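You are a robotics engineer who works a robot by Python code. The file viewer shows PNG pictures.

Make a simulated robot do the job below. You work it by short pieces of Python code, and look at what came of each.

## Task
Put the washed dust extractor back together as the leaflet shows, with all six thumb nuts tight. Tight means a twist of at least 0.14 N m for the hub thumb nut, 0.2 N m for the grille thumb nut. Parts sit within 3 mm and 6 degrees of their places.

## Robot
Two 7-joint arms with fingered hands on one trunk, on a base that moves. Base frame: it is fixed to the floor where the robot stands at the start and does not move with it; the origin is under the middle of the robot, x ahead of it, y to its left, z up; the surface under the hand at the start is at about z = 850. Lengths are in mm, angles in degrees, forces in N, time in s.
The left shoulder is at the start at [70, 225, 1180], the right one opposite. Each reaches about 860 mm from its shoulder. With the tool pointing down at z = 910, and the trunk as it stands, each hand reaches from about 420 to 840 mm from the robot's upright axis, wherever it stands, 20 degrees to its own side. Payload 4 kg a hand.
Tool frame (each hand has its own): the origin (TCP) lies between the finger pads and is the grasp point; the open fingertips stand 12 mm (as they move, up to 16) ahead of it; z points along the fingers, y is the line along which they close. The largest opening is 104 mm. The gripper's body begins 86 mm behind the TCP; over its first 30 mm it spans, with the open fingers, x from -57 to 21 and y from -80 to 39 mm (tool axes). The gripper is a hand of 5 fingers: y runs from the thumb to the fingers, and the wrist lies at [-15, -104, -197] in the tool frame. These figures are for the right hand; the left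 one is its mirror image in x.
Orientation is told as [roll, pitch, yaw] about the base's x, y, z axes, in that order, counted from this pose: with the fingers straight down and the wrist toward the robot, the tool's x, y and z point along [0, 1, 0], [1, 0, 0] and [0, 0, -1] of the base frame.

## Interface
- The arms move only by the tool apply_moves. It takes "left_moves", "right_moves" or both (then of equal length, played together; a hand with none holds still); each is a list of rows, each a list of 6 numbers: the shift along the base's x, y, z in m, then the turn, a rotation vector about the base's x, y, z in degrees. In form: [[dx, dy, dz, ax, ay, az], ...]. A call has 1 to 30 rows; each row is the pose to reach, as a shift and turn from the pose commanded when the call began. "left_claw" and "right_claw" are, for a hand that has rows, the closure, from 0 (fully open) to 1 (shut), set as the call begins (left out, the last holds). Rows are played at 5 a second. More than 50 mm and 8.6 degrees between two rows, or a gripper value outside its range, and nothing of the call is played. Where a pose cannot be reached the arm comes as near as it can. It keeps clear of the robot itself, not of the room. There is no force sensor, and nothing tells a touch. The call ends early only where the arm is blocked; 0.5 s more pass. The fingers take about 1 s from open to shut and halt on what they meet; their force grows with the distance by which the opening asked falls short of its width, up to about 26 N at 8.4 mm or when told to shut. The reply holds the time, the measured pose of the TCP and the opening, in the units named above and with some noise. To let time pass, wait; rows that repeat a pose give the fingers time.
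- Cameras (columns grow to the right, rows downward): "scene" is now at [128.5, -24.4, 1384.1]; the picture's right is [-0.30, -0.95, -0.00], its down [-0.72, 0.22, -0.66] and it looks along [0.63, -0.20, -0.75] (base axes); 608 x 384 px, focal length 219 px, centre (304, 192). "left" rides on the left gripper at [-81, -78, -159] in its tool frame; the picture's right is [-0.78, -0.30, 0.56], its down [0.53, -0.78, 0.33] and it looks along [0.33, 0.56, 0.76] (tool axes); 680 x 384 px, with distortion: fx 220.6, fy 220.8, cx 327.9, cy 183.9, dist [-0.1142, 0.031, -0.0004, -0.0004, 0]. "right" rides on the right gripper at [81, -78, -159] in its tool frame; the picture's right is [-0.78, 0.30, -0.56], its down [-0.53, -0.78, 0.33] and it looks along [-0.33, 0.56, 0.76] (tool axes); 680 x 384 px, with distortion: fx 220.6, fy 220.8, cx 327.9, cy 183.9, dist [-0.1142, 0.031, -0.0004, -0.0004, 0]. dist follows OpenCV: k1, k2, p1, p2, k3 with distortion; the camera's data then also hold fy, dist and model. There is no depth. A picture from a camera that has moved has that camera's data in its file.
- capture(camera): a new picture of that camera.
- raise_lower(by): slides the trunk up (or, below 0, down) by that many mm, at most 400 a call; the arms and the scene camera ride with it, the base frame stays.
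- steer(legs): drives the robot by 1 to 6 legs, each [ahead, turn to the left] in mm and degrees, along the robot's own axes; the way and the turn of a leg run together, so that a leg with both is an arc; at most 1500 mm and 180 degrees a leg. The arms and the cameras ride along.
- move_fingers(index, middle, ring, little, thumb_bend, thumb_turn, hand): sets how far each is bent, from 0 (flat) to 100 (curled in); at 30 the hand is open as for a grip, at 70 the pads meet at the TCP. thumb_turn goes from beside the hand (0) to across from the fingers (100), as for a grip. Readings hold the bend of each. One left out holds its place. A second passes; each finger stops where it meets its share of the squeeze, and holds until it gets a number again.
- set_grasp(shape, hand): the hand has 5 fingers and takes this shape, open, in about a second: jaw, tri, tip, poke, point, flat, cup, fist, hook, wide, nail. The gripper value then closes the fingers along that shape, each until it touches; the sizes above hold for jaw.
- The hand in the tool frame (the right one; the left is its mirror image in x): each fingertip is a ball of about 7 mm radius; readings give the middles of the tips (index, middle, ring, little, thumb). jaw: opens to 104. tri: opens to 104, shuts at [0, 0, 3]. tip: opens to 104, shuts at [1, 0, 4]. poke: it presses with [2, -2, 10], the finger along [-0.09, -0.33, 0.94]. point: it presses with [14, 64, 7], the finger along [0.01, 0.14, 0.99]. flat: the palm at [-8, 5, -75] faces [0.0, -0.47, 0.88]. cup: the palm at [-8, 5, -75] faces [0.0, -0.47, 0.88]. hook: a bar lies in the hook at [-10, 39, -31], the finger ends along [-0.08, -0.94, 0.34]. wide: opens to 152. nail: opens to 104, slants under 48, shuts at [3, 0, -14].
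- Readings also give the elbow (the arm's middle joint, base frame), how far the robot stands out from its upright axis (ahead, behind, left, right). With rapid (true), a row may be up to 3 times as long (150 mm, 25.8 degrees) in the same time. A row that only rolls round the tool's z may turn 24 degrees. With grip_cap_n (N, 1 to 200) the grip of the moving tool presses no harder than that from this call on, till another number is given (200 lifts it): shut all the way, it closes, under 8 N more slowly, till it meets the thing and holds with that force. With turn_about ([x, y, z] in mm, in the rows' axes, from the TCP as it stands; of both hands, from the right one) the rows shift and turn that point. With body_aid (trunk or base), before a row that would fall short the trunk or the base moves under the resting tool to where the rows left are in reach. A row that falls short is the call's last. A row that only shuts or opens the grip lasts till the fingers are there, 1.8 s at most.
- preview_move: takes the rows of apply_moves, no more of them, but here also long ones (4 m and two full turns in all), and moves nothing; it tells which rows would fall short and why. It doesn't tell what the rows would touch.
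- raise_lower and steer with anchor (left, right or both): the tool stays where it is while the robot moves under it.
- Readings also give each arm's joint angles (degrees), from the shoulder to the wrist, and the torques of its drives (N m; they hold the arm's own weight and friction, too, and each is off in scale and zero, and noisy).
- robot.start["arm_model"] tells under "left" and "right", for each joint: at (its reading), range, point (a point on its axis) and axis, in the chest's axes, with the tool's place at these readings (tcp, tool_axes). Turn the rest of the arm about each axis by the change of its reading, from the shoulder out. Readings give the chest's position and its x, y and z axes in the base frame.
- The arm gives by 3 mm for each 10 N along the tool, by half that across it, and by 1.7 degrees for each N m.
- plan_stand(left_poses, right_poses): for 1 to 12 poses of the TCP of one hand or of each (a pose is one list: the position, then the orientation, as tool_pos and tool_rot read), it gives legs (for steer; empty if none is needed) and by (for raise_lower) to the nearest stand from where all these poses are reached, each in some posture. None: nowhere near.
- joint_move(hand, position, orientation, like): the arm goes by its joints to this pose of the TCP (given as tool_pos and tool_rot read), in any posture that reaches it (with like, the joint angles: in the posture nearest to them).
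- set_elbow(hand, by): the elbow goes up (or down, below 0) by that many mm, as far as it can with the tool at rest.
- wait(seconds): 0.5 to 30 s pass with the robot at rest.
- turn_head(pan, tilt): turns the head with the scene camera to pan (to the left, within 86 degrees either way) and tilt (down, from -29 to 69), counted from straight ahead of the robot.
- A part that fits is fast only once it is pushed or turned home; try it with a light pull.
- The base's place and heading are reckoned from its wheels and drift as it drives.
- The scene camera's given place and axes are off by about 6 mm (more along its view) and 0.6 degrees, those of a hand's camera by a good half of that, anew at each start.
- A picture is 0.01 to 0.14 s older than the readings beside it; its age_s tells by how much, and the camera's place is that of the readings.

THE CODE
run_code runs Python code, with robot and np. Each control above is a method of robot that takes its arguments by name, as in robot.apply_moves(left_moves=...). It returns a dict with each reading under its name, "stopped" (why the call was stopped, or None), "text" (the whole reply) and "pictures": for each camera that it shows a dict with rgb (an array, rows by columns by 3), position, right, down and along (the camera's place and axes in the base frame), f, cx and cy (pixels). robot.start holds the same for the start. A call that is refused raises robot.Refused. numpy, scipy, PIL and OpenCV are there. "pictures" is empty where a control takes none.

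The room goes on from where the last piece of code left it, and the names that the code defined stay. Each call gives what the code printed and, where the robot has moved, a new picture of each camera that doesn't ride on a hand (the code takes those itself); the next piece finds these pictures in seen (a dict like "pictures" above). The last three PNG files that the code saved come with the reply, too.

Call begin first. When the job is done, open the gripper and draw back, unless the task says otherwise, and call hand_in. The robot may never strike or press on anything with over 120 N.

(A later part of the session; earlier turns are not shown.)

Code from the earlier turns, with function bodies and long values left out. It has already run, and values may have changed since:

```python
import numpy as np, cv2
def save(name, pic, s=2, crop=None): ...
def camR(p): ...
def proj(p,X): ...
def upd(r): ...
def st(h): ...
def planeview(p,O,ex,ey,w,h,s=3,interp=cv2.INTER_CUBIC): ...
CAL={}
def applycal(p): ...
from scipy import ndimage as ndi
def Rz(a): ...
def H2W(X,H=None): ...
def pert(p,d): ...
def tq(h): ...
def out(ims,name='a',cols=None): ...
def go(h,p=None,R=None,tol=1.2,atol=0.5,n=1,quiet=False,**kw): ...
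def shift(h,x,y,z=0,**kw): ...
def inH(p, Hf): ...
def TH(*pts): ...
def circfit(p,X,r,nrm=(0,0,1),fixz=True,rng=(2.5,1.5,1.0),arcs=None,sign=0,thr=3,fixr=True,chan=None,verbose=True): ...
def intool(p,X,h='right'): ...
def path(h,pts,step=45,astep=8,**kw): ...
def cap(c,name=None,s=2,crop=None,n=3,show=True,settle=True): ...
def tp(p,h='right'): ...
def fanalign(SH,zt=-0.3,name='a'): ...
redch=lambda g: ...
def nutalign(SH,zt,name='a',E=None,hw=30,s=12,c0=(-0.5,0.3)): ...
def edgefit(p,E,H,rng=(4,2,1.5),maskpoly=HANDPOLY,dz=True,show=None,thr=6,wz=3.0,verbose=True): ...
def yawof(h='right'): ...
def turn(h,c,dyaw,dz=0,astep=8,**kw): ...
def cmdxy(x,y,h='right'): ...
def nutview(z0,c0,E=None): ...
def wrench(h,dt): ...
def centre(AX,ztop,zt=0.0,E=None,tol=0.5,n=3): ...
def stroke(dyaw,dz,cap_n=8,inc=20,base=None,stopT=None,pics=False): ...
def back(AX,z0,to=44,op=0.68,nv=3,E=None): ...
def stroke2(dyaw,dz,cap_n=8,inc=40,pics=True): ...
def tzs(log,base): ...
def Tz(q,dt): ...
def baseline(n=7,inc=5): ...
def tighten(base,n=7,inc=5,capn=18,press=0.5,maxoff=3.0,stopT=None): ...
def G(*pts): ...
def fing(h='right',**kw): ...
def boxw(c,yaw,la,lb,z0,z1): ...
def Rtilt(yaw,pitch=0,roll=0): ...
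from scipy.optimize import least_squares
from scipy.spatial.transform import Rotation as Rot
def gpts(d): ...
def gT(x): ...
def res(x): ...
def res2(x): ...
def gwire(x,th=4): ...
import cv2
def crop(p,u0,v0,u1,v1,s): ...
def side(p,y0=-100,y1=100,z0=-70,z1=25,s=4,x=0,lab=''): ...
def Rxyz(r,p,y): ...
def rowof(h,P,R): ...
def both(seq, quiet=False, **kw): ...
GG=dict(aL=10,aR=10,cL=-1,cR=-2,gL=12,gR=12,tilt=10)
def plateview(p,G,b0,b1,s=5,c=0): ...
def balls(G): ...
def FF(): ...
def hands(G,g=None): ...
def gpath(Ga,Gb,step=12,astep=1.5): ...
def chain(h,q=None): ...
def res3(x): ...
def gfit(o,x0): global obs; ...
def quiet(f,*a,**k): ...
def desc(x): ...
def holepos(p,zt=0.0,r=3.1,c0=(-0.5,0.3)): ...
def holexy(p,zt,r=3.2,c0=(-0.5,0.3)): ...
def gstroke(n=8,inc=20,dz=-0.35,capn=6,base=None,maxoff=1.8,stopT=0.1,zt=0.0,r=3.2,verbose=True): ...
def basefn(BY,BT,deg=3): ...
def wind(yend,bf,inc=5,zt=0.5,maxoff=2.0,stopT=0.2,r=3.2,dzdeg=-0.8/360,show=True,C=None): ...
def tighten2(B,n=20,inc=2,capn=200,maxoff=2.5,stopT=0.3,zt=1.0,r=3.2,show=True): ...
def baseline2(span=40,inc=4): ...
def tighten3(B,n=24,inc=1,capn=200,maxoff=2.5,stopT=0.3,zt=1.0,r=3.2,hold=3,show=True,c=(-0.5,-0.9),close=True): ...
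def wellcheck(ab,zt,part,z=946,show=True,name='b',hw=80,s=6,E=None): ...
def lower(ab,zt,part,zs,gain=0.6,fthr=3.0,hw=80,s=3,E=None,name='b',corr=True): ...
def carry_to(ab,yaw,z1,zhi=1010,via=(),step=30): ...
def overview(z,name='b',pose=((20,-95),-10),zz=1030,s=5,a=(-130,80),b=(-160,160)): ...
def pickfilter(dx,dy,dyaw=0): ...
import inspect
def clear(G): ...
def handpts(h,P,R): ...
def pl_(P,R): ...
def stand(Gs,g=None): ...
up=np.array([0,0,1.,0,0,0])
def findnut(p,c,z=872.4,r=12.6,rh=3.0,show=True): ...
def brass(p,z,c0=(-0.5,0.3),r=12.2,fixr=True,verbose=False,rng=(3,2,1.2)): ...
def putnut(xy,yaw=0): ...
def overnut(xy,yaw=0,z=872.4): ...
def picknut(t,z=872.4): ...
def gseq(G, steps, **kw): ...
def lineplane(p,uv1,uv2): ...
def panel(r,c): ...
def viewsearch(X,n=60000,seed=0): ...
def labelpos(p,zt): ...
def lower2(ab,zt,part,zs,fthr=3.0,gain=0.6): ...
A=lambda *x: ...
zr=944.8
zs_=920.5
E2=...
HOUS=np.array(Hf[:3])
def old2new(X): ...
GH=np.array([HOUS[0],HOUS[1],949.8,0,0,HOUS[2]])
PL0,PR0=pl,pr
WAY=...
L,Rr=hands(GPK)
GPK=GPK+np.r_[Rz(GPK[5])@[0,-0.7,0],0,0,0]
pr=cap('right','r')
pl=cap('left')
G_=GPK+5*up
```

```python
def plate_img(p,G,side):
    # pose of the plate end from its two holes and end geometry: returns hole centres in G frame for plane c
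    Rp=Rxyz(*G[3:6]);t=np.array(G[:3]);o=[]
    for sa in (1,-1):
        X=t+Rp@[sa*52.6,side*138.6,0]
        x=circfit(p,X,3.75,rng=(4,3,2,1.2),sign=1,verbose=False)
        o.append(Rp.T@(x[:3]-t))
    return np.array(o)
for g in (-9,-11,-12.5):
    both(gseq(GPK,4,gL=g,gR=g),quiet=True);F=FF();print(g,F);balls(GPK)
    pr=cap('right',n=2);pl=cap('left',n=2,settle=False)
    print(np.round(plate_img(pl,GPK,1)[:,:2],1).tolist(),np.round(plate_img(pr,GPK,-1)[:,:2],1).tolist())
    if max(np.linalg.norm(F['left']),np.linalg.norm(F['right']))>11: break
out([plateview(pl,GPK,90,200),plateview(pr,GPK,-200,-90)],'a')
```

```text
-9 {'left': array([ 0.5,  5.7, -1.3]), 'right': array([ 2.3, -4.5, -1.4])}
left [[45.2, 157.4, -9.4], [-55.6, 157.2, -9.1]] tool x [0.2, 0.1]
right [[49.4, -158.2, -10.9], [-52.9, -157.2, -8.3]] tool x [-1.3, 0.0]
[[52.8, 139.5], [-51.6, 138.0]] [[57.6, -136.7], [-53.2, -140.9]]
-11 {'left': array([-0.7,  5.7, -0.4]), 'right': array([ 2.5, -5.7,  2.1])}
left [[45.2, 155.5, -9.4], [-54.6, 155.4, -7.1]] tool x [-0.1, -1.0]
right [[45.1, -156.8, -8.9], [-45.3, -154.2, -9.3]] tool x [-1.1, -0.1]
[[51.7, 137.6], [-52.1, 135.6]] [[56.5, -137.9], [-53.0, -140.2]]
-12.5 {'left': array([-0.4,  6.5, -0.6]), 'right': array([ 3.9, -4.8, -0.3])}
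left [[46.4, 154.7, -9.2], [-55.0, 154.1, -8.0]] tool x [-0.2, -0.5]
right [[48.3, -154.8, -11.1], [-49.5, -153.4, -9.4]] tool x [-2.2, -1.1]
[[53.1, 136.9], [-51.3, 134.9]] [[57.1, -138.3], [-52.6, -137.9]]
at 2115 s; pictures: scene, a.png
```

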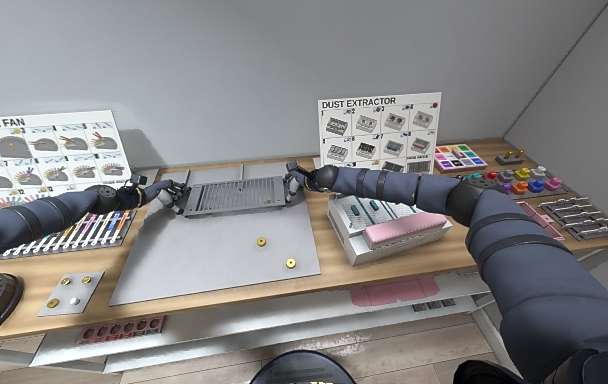

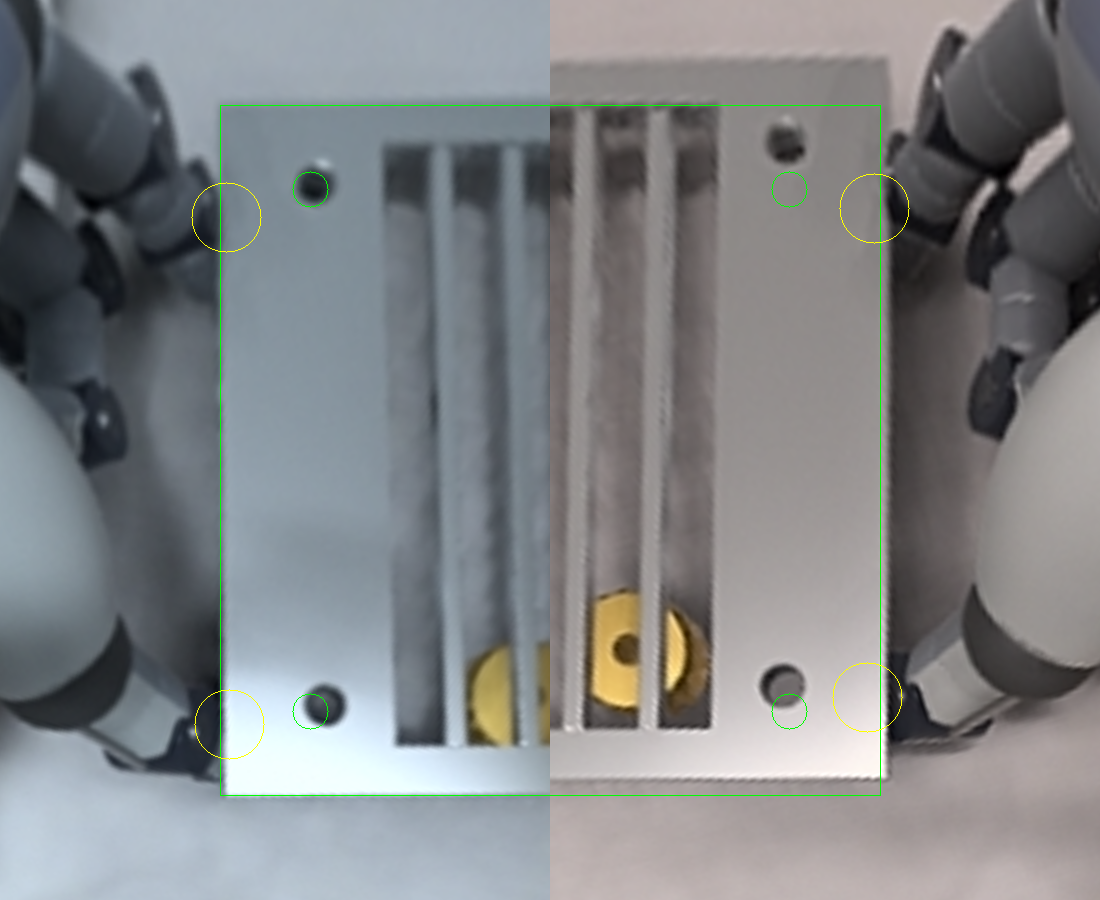

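```python
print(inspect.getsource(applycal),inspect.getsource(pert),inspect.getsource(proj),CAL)
def edgepts(E,sp=3):
    P=[];Tn=[]
    for a,b in E:
        L=np.linalg.norm(b-a);n=max(2,int(L/sp))
        for t in (np.arange(n)+.5)/n: P.append(a+(b-a)*t);Tn.append((b-a)/L)
    return np.array(P),np.array(Tn)
def match(p,W,W2,R_,mask,thr=6,maxd=1e9):
    g=ndi.gaussian_filter(p['rgb'].astype(float),(0.5,0.5,0))
    c=(W-p['position'])@camR(p);uv=proj(p,W);t=proj(p,W2)-uv;t/=np.linalg.norm(t,axis=1)[:,None];n=np.c_[-t[:,1],t[:,0]]
    ok=(c[:,2]>1)&(np.hypot(c[:,0],c[:,1])<1.9*c[:,2])&(uv[:,0]>5)&(uv[:,0]<675)&(uv[:,1]>5)&(uv[:,1]<379)&(np.linalg.norm(c,axis=1)<maxd)
    mp=mask if p['cam']=='right' else np.c_[656-mask[:,0],mask[:,1]]
    ok&=np.array([cv2.pointPolygonTest(mp.astype(np.int32),(float(a),float(b)),False)<0 for a,b in uv])
    ss=np.arange(-R_-.5,R_+.51,0.125);S=uv[:,None]+n[:,None]*ss[None,:,None]
    I=np.stack([ndi.map_coordinates(g[...,k],[S[...,1],S[...,0]],order=2,mode='nearest') for k in range(3)],-1)
    Gd=np.linalg.norm(I[:,8:]-I[:,:-8],axis=2)/1.73;sg=ss[4:-4]
    k=(Gd*np.exp(-(sg/(2*R_))**2)).argmax(1);gm=Gd[np.arange(len(k)),k];ok&=(gm>thr)&(k>0)&(k<len(sg)-1)
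    return ok,uv+n*sg[k][:,None],n
rob=lambda r:np.sign(r)*0.4*np.sqrt(np.log1p((r/0.4)**2))
def campert(p,d):
    q=dict(p);R=camR(p);q['position']=np.array(p['position'])+R@d[:3];R2=R@Rot.from_rotvec(d[3:6],degrees=True).as_matrix();q['right'],q['down'],q['along']=R2.T;return q
CMASK=np.array([[345,300],[335,262],[350,240],[345,200],[345,160],[385,135],[470,165],[560,215],[680,240],[680,384],[450,384],[430,300],[380,285]])
E3=E2+[(A(-63.1,128.6,zr),A(-63.1,-128.6,zr)),(A(-119,-147,zs_),A(-119,-120,zs_)),(A(-119,147,zs_),A(-71,147,zs_)),(A(-119,-147,zs_),A(-71,-147,zs_)),(A(-69.3,-147,zr),A(-69.3,-124,zr))]
def camfit(p,H,E,rng=(5,3,2,1.5),w=(0.3,0.3,0.3,0.5,0.5,0.5),mask=CMASK,verbose=True):
    P,Tn=edgepts(E);W=H2W(P,H)+[0,0,H[3]];W2=H2W(P+Tn,H)+[0,0,H[3]];d=np.zeros(6)
    for R_ in rng:
        ok,tg,n=match(campert(p,d),W,W2,R_,mask)
        f=lambda d:((proj(campert(p,d),W[ok])-tg[ok])*n[ok]).sum(1)
        d=least_squares(lambda d:np.r_[rob(f(d)),d*np.array(w)],d).x
    if verbose: print(p['cam'],np.round(d,2).tolist(),ok.sum(),(np.abs(f(d))<0.6).sum(),round(np.median(np.abs(f(d))),2))
    return d
HH=np.r_[HOUS,1.5]
dR=camfit(PR0,HH,E3);dL=camfit(PL0,HH,E3)
```

```text
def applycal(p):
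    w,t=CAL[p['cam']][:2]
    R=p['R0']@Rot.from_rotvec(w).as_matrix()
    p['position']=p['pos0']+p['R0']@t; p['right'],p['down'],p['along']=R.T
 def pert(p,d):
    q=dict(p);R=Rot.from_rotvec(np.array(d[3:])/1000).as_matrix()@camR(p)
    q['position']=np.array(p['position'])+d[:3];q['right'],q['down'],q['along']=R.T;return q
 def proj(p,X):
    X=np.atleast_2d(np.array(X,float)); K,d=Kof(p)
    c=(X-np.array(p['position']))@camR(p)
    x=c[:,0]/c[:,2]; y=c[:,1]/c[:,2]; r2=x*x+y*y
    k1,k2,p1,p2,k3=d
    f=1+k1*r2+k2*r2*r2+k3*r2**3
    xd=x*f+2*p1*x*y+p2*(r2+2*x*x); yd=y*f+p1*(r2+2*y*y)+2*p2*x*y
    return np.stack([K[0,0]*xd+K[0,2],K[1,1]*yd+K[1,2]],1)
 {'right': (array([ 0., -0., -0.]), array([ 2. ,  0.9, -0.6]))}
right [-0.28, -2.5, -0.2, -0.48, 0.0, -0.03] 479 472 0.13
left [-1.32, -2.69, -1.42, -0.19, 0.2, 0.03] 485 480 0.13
at 2115 s; pictures: none, as the robot has not moved
```

```python
GDIM=np.array([69.3,157.3,52.7,138.7,60.0,124.0])
def gmodel(d):
    W,L,ha,hb,wa,wb=d;P=[];T=[]
    def seg(a,b,n):
        a=np.array(a,float);b=np.array(b,float)
        for t in (np.arange(n)+.5)/n: P.append(a+(b-a)*t);T.append((b-a)/np.linalg.norm(b-a))
    seg((W,-L,0),(W,L,0),60);seg((-W,-L,0),(-W,L,0),60)
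    for s in (1,-1):
        seg((-W,s*L,0),(W,s*L,0),30);seg((-wa,s*wb,0),(wa,s*wb,0),30)
        for sa in (1,-1):
            for th in np.radians(np.arange(0,360,15)):
                P.append(np.array([sa*ha+3.75*np.cos(th),s*hb+3.75*np.sin(th),0]));T.append(0.1*np.array([-np.sin(th),np.cos(th),0]))
    return np.array(P),np.array(T)
def platefit(ps_,G0,rng=(6,4,2.5,1.5),dims=False,verbose=True):
    x=np.r_[G0,GDIM].astype(float)
    def world(x):
        P,T=gmodel(x[6:]);R=Rxyz(*x[3:6]);return P@R.T+x[:3],(P+T)@R.T+x[:3]
    for R_ in rng:
        W,W2=world(x);M=[match(p,W,W2,R_,CMASK,maxd=330) for p in ps_]
        def f(x):
            W,_=world(x);return np.concatenate([((proj(p,W[ok])-tg[ok])*n[ok]).sum(1) for p,(ok,tg,n) in zip(ps_,M)])
        sc=max(1,R_/2)
        x=least_squares(lambda x:np.r_[sc*rob(f(x)/sc),(x[6:]-GDIM)*(0.5 if dims and R_<3 else 50)],x).x
    r=f(x)
    if verbose: print('plate',np.round(x[:6],2).tolist(),np.round(x[6:],1).tolist() if dims else '',len(r),(np.abs(r)<0.6).sum(),round(np.median(np.abs(r)),2))
    return x[:6]
def pair(n=2):
    pr=cap('right',n=n);pl=cap('left',n=n,settle=False)
    return campert(pl,dL),campert(pr,dR)
ql,qr=campert(pl,dL),campert(pr,dR)
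G0=GPK+np.r_[Rz(GPK[5])@[3,-2,3],-1,0,0.7]
Gf=platefit([ql,qr],G0,dims=True);print(GPK)
balls(Gf)
out([plateview(ql,Gf,90,200),plateview(qr,Gf,-200,-90)],'a')
```

```text
plate [739.94, -96.29, 887.01, -1.14, 3.15, 8.15] [68.7, 158.0, 51.5, 138.9, 60.0, 125.9] 389 310 0.24
[739.1 -95.4 875.9   0.    0.    7.9]
left [[47.5, 155.8, -14.7], [-53.8, 155.8, -19.1]] tool x [-0.2, -0.5]
right [[48.0, -153.8, -22.7], [-49.7, -151.8, -26.3]] tool x [-2.2, -1.1]
at 2115 s; pictures: a.png
```

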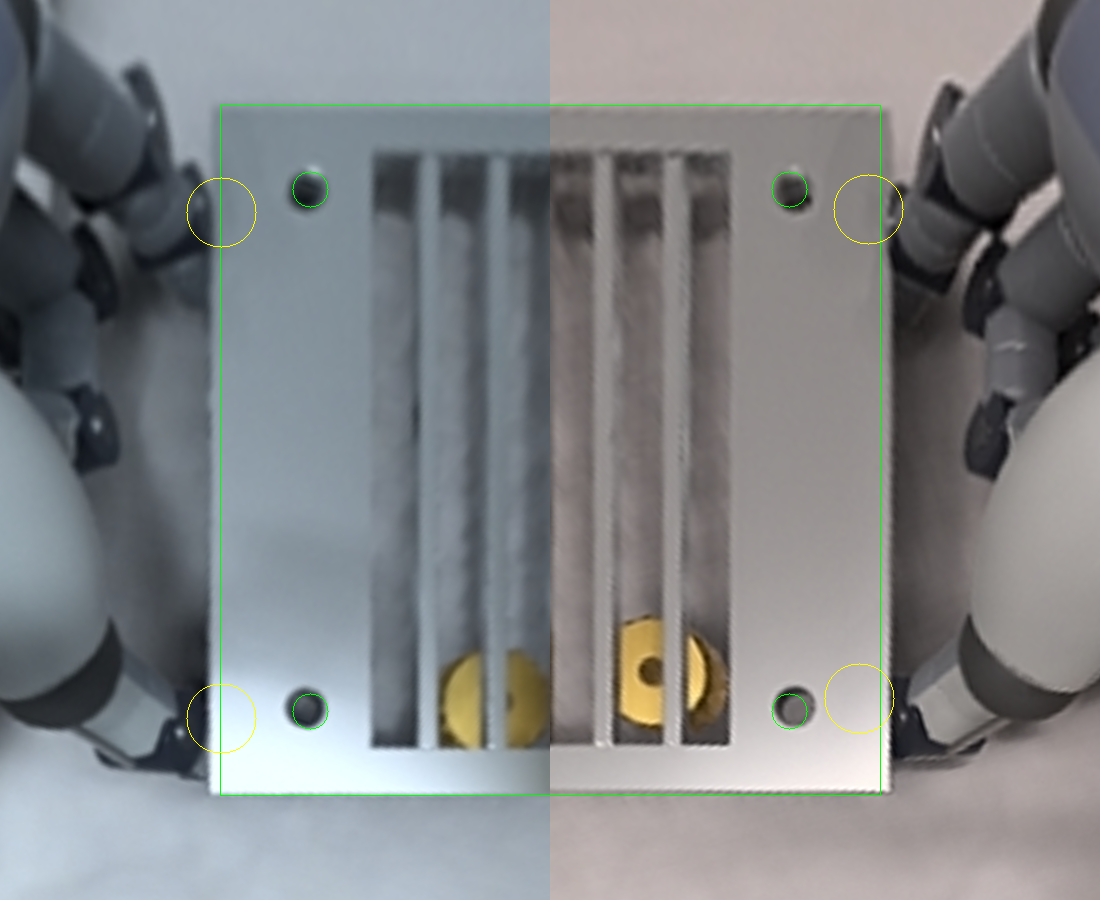

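```python
GDIM=np.array([69.0,157.8,52.3,138.8,60.0,125.0])
Gc=GPK+6.8*up;GG.update(cL=-15,cR=-15)
Gd=Gc+12*up
both(gpath(Gc,Gd,step=3),quiet=True)
both(gseq(Gd,8,gL=-8.5,gR=-8.5),quiet=True)
ql,qr=pair();Gf=platefit([ql,qr],Gd+[0,-0.5,0,-0.5,1.5,0.2]);print(Gd);balls(Gf)
out([plateview(ql,Gf,90,200),plateview(qr,Gf,-200,-90)],'a')
```

```text
plate [741.41, -96.32, 895.05, -0.47, 0.1, 8.26]  367 314 0.24
[739.1 -95.4 894.7   0.    0.    7.9]
left [[45.3, 155.0, -13.5], [-55.8, 157.4, -13.3]] tool x [-1.2, 0.0]
right [[45.9, -156.8, -19.7], [-52.2, -155.6, -19.4]] tool x [-1.0, -0.7]
at 2119 s; pictures: scene, a.png
```

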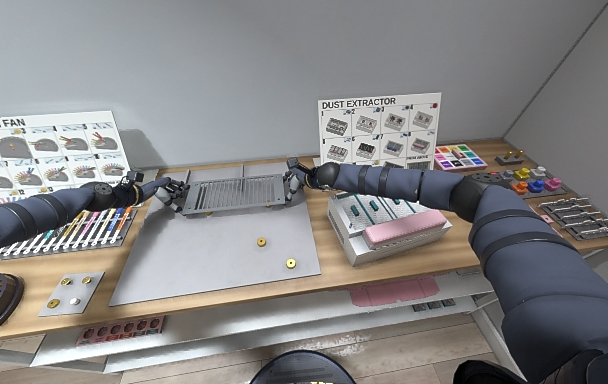

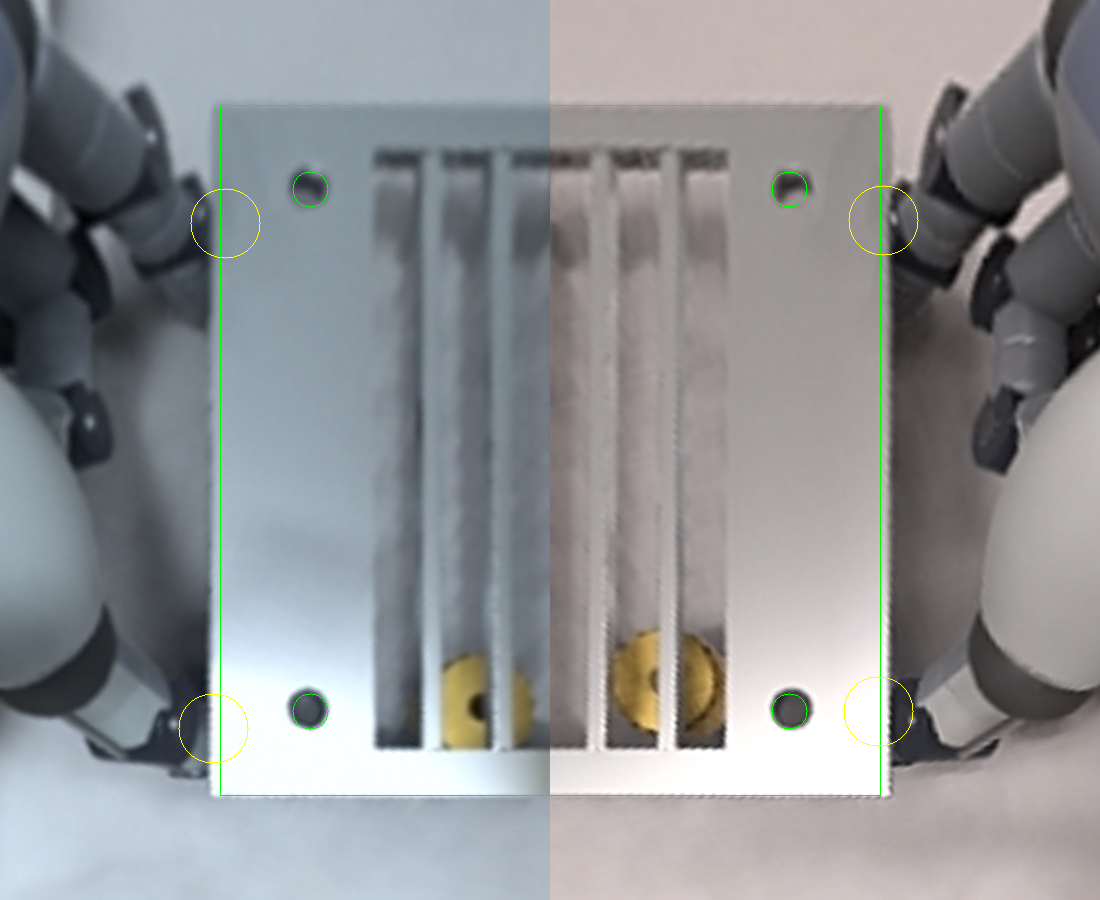

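```python
def Gcomp(G,off): return np.r_[G[:3]+Rxyz(*G[3:6])@off[:3],G[3:6]+off[3:6]]
def Goff(G,Gf): return np.r_[Rxyz(*G[3:6]).T@(Gf[:3]-G[:3]),Gf[3:6]-G[3:6]]
OFF=Goff(Gd,Gf);GCUR=Gd.copy()
def carry(Gb,step=10,astep=0.8,show=False):
    global GCUR,OFF,Gf,ql,qr
    r=both(gpath(GCUR,Gb,step=step,astep=astep),quiet=True);GCUR=np.array(Gb,float)
    ql,qr=pair(1);Gf=platefit([ql,qr],Gcomp(GCUR,OFF));o=Goff(GCUR,Gf);print('off',np.round(o,1));balls(Gf)
    ok=(not r['stopped']) and np.abs(o[:3]-OFF[:3]).max()<4 and np.abs(o[3:]).max()<3
    OFF=o;return ok
ok=carry(GPK+40*up,step=6)
if ok: ok=carry(WAY[1])
if ok: ok=carry(WAY[2])
out([plateview(ql,Gf,90,200),plateview(qr,Gf,-200,-90)],'a');print(ok)
```

```text
plate [740.99, -95.03, 915.67, -0.77, -0.5, 8.32]  329 240 0.32
off [ 1.9  0.1 -0.2 -0.8 -0.5  0.5]
left [[45.7, 156.7, -12.8], [-55.9, 158.3, -11.0]] tool x [-0.2, 0.0]
right [[43.0, -157.4, -19.7], [-55.2, -156.1, -18.4]] tool x [-1.0, -0.7]
plate [660.72, -101.08, 931.96, -0.57, 0.32, 8.46]  366 310 0.27
off [ 0.6 -1.2  2.  -0.6  0.3  0.5]
left [[46.6, 156.3, -15.0], [-54.2, 156.3, -14.4]] tool x [-0.2, -1.4]
right [[45.8, -155.5, -20.4], [-52.4, -154.0, -20.5]] tool x [-1.0, -0.7]
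plate [630.85, -109.55, 1006.1, -0.96, 0.69, 9.43]  374 287 0.34
off [ 0.9  0.3  2.1 -1.   0.7  0.4]
left [[44.6, 155.8, -15.2], [-54.0, 158.0, -14.2]] tool x [-0.1, 0.1]
right [[43.9, -155.8, -20.4], [-54.3, -154.3, -20.9]] tool x [-1.0, -0.7]
True
at 2128 s; pictures: scene, a.png
```

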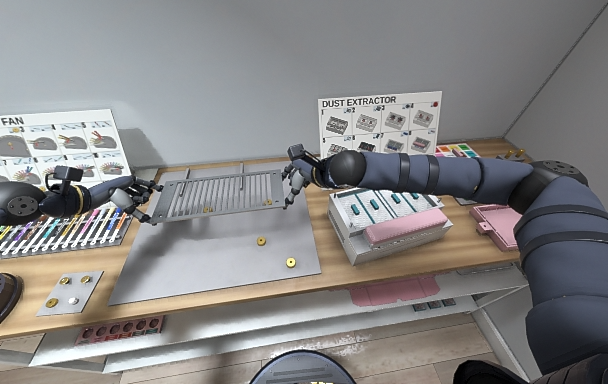

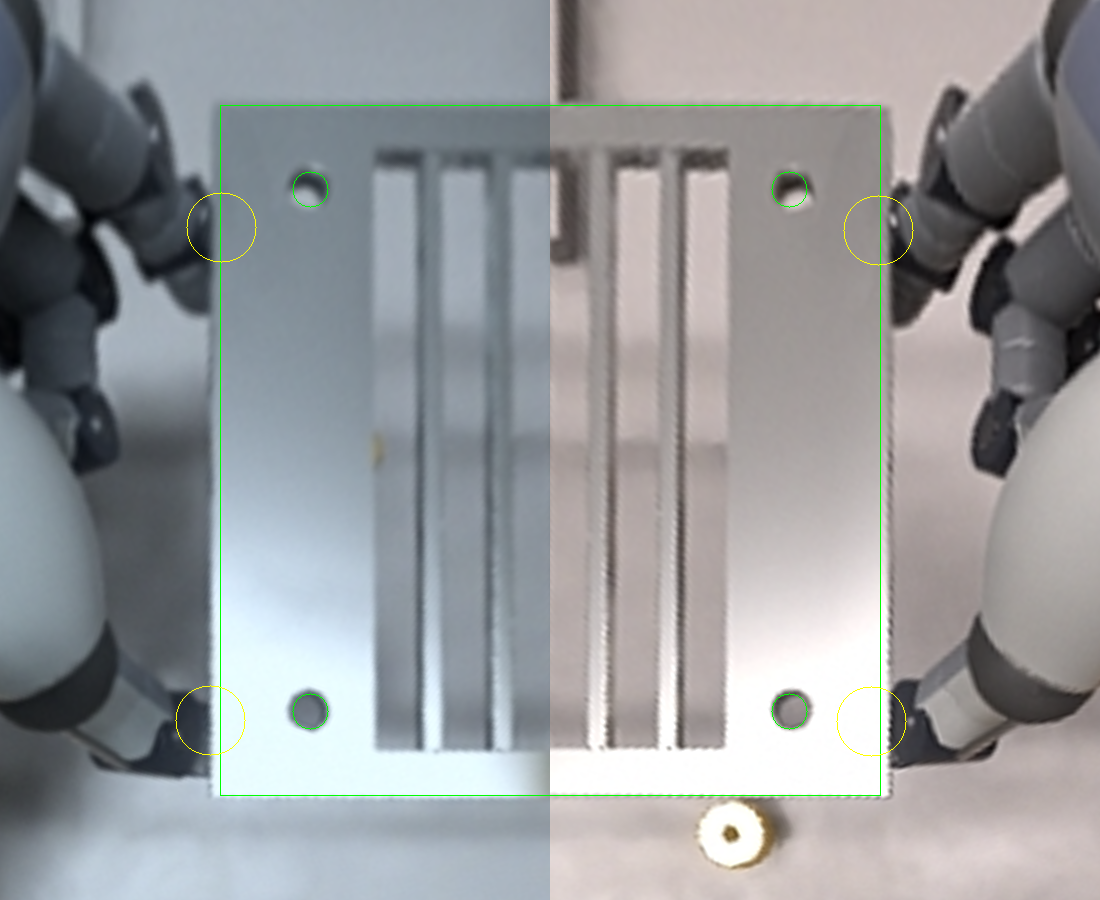

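```python
ok=carry((WAY[2]+WAY[3])/2)
if ok: ok=carry(WAY[3])
if ok: ok=carry((WAY[3]+WAY[4])/2)
if ok: ok=carry(WAY[4])
st('left');st('right')
out([plateview(ql,Gf,90,200),plateview(qr,Gf,-200,-90)],'a');print(ok);save('r.png',qr,2);save('l.png',ql,2)
```

```text
plate [620.95, -224.43, 1005.61, -0.08, -1.29, 11.71]  371 279 0.34
off [ 1.   0.4  1.6 -0.1 -1.3  0.2]
left [[44.7, 154.4, -17.5], [-55.1, 155.2, -15.0]] tool x [0.5, 0.5]
right [[43.9, -156.5, -18.9], [-53.6, -157.3, -15.7]] tool x [-1.0, -2.0]
plate [610.08, -339.69, 1006.81, 0.19, -0.43, 14.22]  369 322 0.22
off [ 0.2  0.3  2.8  0.2 -0.4  0.2]
left [[44.0, 154.1, -19.2], [-56.5, 154.4, -16.1]] tool x [0.4, -0.7]
right [[45.3, -155.5, -19.7], [-52.6, -155.7, -18.5]] tool x [-1.0, -1.5]
plate [636.86, -447.61, 1005.47, -0.18, -1.08, 16.03]  376 292 0.27
off [ 0.8 -0.6  1.6 -0.2 -1.1 -0. ]
left [[44.3, 154.6, -17.0], [-54.6, 155.7, -15.7]] tool x [-0.8, 0.2]
right [[45.4, -156.6, -19.9], [-52.5, -156.9, -18.0]] tool x [-1.0, -1.5]
plate [662.56, -554.1, 1005.65, -0.29, -0.54, 18.46]  366 267 0.35
off [ 0.8  0.1  1.8 -0.3 -0.5  0.3]
left [[45.5, 153.3, -18.0], [-56.0, 154.7, -16.4]] tool x [-0.5, 0.0]
right [[44.8, -155.6, -19.5], [-53.1, -155.8, -18.3]] tool x [-0.6, -1.5]
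left t 2142.9 pos [ 608.5 -407.2  990.8] rot [-35.1   0.1  18.2] err [ 0.2  0.  -0.9] aerr [-0.1  0.1  0.1] open 87.8 q [  87.   12. -102.  115.   32.  -76.  141.]
right t 2142.9 pos [ 708.5 -704.2  990.9] rot [35.3  0.1 17.9] err [ 0.8 -0.1 -0.8] aerr [ 0.3  0.2 -0.2] open 82.8 q [ 73.  76. -82.  72. 135. -57. -22.]
True
at 2143 s; pictures: scene, a.png, r.png, l.png
```

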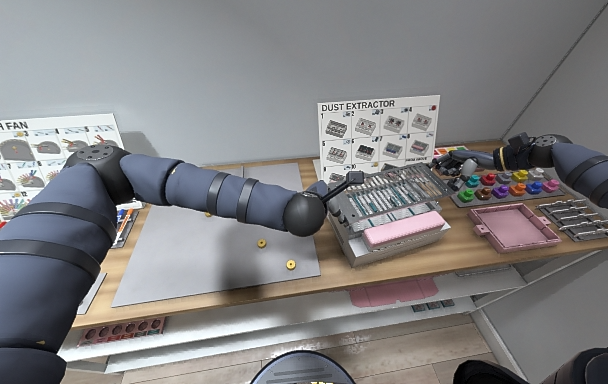

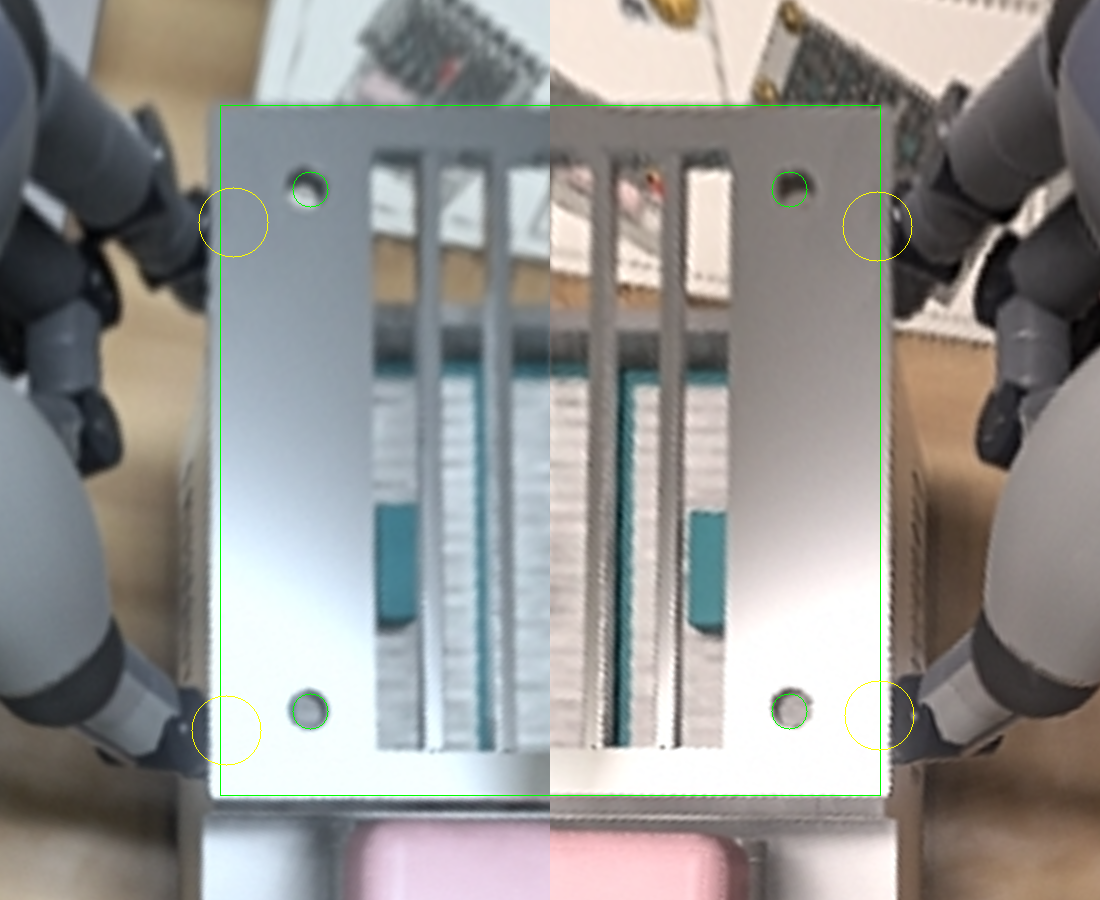

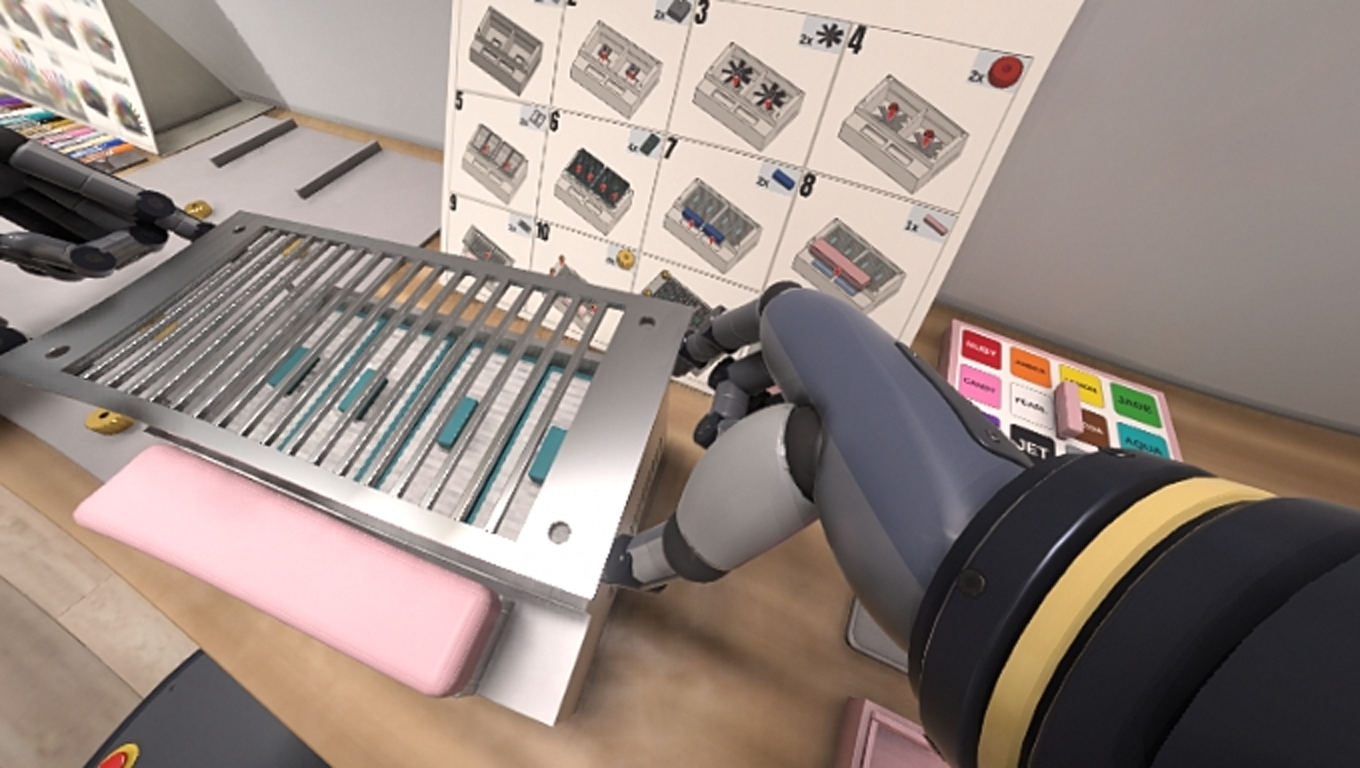

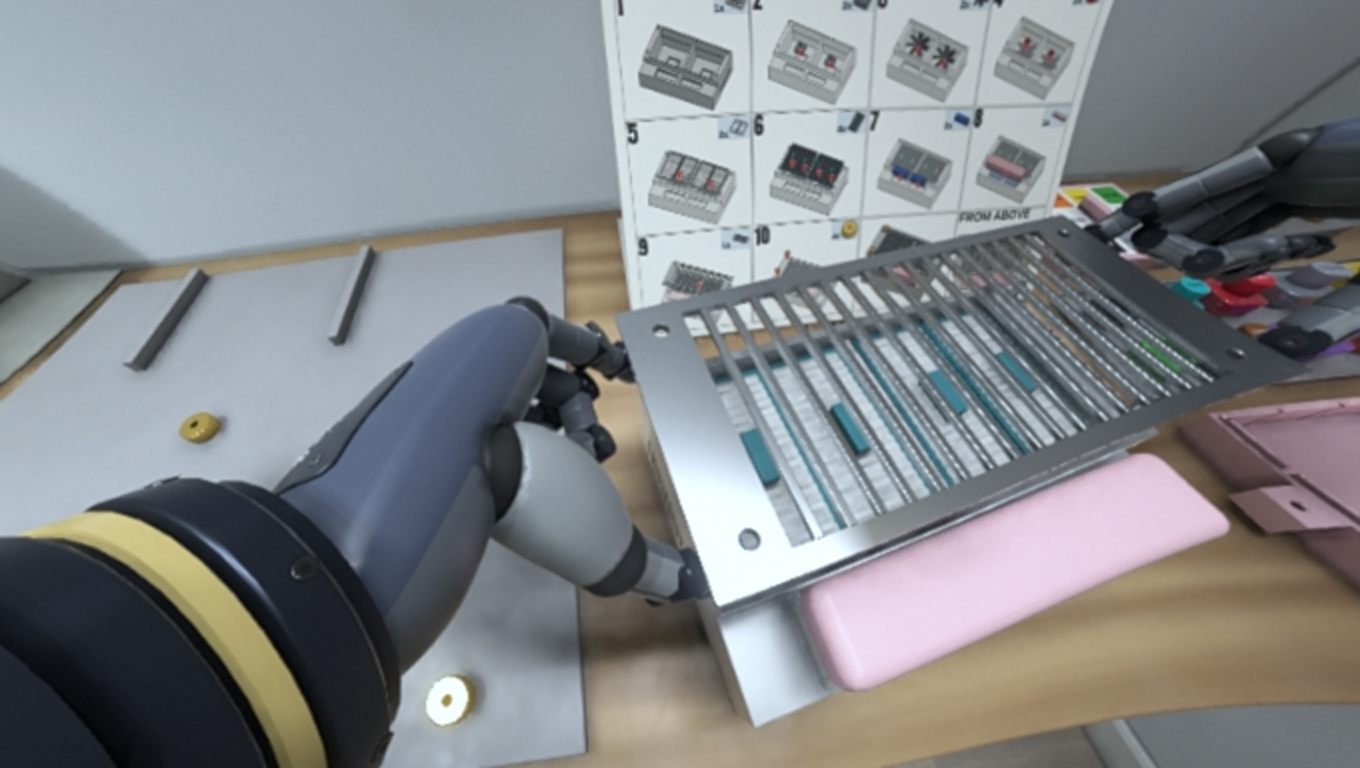

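```python
def shelffix(p,side,verbose=True):
    E=[(A(-119,side*147,zs_),A(-119,side*121,zs_)),(A(-119,side*147,zs_),A(-76,side*147,zs_))]
    P,Tn=edgepts(E,1.5);W=H2W(P,HH)+[0,0,HH[3]];W2=H2W(P+Tn,HH)+[0,0,HH[3]];d=np.zeros(2)
    def mvd(d):
        q=dict(p);q['position']=np.array(p['position'])+[d[0],d[1],0];return q
    for R_ in (4,2,1.5):
        ok,tg,n=match(mvd(d),W,W2,R_,CMASK)
        f=lambda d:((proj(mvd(d),W[ok])-tg[ok])*n[ok]).sum(1)
        d=least_squares(lambda d:np.r_[rob(f(d)),0.1*d],d).x
    if verbose: print(p['cam'],'fix',np.round(d,1),ok.sum(),round(np.median(np.abs(f(d))),2),end='; ')
    return d
fL0=shelffix(campert(PL0,dL),1);fR0=shelffix(campert(PR0,dR),-1);print()
def pairH(n=2):
    a,b=pair(n);o=[]
    for p,s,f0 in ((a,1,fL0),(b,-1,fR0)):
        d=shelffix(p,s)-f0;q=dict(p);q['position']=np.array(p['position'])+[d[0],d[1],0];o.append(q)
    return o
def measure():
    global ql,qr,Gf,OFF
    ql,qr=pairH();Gf=platefit([ql,qr],Gcomp(GCUR,OFF));OFF=Goff(GCUR,Gf)
    e=Goff(GH,Gf);print('rel to seat',np.round(e,2));balls(GH);return e
Gb=GH+26*up+np.r_[Rz(GH[5])@[-0.7,0,0],0,0.4,-0.3]
both(gpath(GCUR,Gb,step=5),quiet=True);GCUR=Gb
both(gseq(GCUR,6,gL=-6.3,gR=-7),quiet=True);OFF[2]-=2
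e=measure()
out([plateview(ql,Gf,90,200),plateview(qr,Gf,-200,-90)],'a')
```

```text
left fix [-0.4  0.2] 45 0.0; right fix [-0.1 -0.3] 45 0.0; 
left fix [ 0.4 -0.2] 45 0.0; right fix [-0.8  0. ] 45 0.0; plate [660.52, -553.54, 978.96, 0.31, 0.64, 17.95]  367 299 0.29
rel to seat [-1.   1.2 29.2  0.3  0.6 -0.2]
left [[46.8, 156.8, 11.3], [-55.5, 158.3, 11.5]] tool x [-0.1, 1.1]
right [[44.0, -156.2, 10.8], [-54.6, -157.6, 10.6]] tool x [0.5, -1.5]
at 2148 s; pictures: scene, a.png
```

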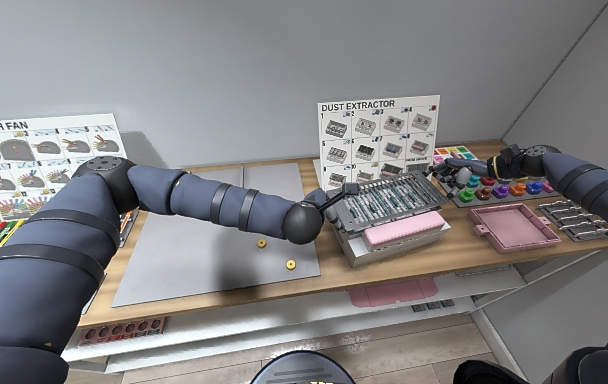

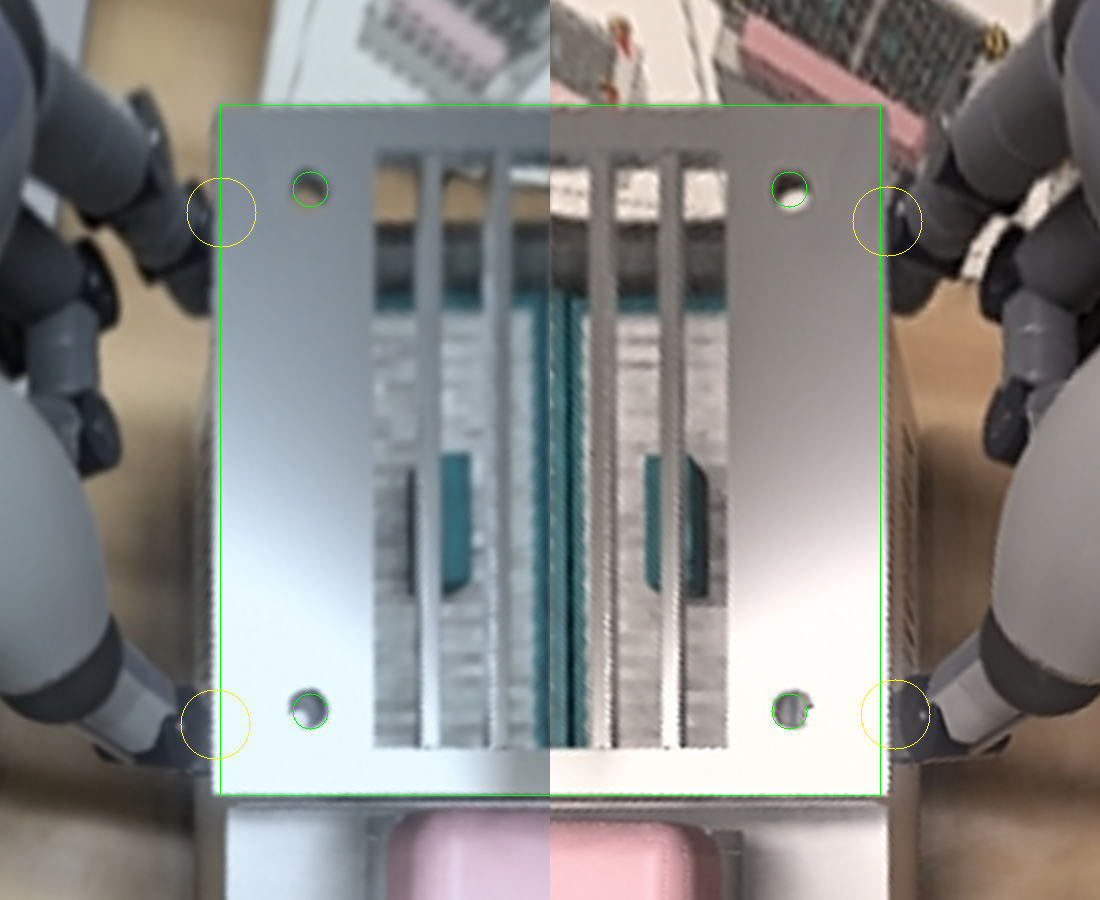

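```python
def gmove(da,db,dz,dr=0,dp=0,dyaw=0,step=2.5):
    global GCUR
    Gb=GCUR+np.r_[Rz(GH[5])@[da,db,dz],dr,dp,dyaw]
    r=both(gpath(GCUR,Gb,step=step,astep=0.5),quiet=True);GCUR=Gb;return r
def holeview(s=16,hw=12):
    ims=[];Rp=Rxyz(*Gf[3:6])
    for sa in (1,-1):
        for p,sb in ((ql,1),(qr,-1)):
            c=Gf[:3]+Rp@[sa*52.3,sb*138.8,0]
            im=planeview(p,c+Rp@[hw,hw,0],-Rp[:,1],-Rp[:,0],2*hw,2*hw,s).copy()
            # where the stud top should show if it were under the hole's centre
            top=c.copy();top[2]=962.2;cam=np.array(p['position']);q=cam+(top-cam)*(cam[2]-c[2])/(cam[2]-top[2]);w=Rp.T@(q-c)
            cv2.circle(im,(int((hw-w[1])*s),int((hw-w[0])*s)),int(2.5*s),(255,0,0),1);cv2.circle(im,(hw*s,hw*s),int(3.75*s),(0,255,0),1)
            ims.append(im)
    return ims
gmove(1.2,-1.1,-6,-0.2,-0.4,0.2);e=measure()
gmove(-0.7*e[0]+0.2,-0.7*e[1],19.0-e[2],0,0,-0.6*e[5]);e=measure()
out(holeview(),'a',cols=2)
```

```text
left fix [ 0.3 -0.9] 45 0.01; right fix [-0.4  0.1] 45 0.01; plate [661.78, -554.5, 972.45, -0.25, 0.81, 18.21]  355 291 0.31
rel to seat [-0.1 -0.1 22.6 -0.2  0.8  0.1]
left [[45.8, 156.0, 2.8], [-55.7, 156.5, 3.3]] tool x [0.3, 0.1]
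right [[46.1, -156.7, 4.6], [-52.5, -158.1, 4.4]] tool x [0.5, -1.5]
left fix [ 0.3 -0.6] 45 0.01; right fix [-1.1 -1. ] 45 0.03; plate [660.85, -554.6, 969.23, 0.02, 0.4, 18.66]  351 254 0.42
rel to seat [-1.   0.1 19.4  0.   0.4  0.5]
left [[44.0, 154.7, -0.8], [-56.1, 156.0, -0.4]] tool x [-0.3, 0.1]
right [[47.6, -156.3, 1.7], [-51.0, -157.7, 1.5]] tool x [0.5, -1.5]
at 2151 s; pictures: scene, a.png
```

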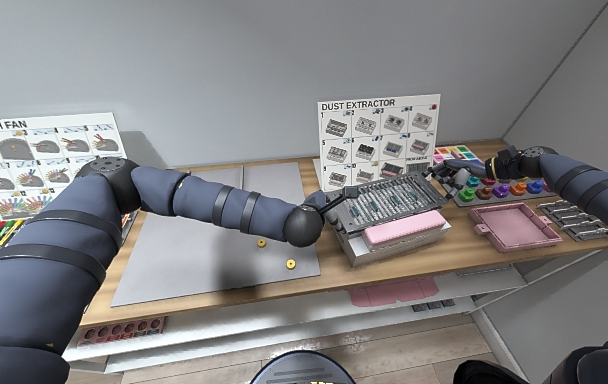

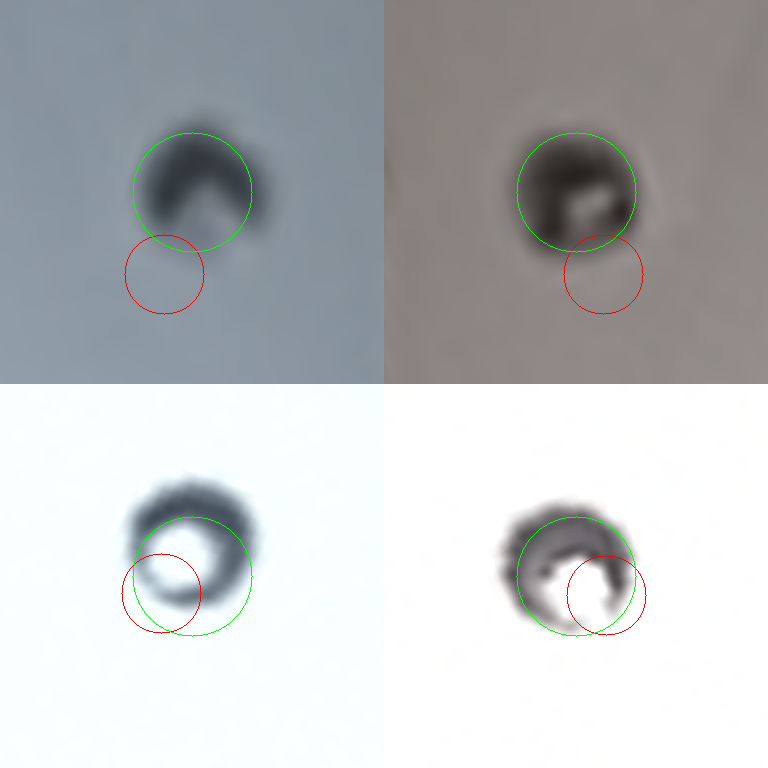

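```python
gmove(-0.3,0,0,0,0,-0.15)
T0={h:np.array(tq(h)) for h in ('left','right')}
ims=[]
for i in range(3):
    gmove(0,0,-2,step=1.5);print(FF());e=measure();ims+=holeview(s=10)
out(ims,'a',cols=4)
```

```text
{'left': array([0.1, 0.4, 0.1]), 'right': array([ 0.2,  0. , -0.3])}
left fix [ 0.5 -1.3] 45 0.02; right fix [-0.6  0.3] 45 0.0; plate [661.1, -554.56, 966.95, 0.36, 0.11, 18.58]  369 259 0.38
rel to seat [-0.7  0.1 17.1  0.4  0.1  0.4]
left [[46.6, 155.0, -1.0], [-53.9, 155.7, -0.4]] tool x [-0.3, -0.6]
right [[46.4, -157.5, -2.2], [-52.2, -158.9, -2.4]] tool x [0.5, -1.5]
{'left': array([-0.2, -0.1, -0.1]), 'right': array([ 0.3,  0.4, -0.2])}
left fix [ 0.5 -0.1] 45 0.02; right fix [-1.2 -0.2] 45 0.12; plate [661.04, -554.95, 965.3, 0.43, -0.47, 18.37]  374 299 0.28
rel to seat [-0.9 -0.3 15.5  0.4 -0.5  0.2]
left [[45.9, 154.9, -2.2], [-54.0, 156.3, -2.5]] tool x [-0.5, 0.4]
right [[46.4, -157.6, -3.1], [-52.2, -159.0, -3.3]] tool x [0.5, -1.5]
{'left': array([ 0.4,  0. , -0.1]), 'right': array([ 0.4,  0.1, -0.3])}
left fix [ 0.2 -0.9] 45 0.01; right fix [-0.3 -0.1] 45 0.01; plate [661.12, -554.28, 963.07, 0.52, 0.12, 18.55]  353 252 0.37
rel to seat [-0.6  0.3 13.3  0.5  0.1  0.4]
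left [[46.1, 155.3, -5.4], [-53.2, 157.0, -4.0]] tool x [-0.4, -0.2]
right [[46.0, -156.1, -5.5], [-52.6, -157.5, -5.7]] tool x [0.5, -1.5]
at 2158 s; pictures: scene, a.png
```

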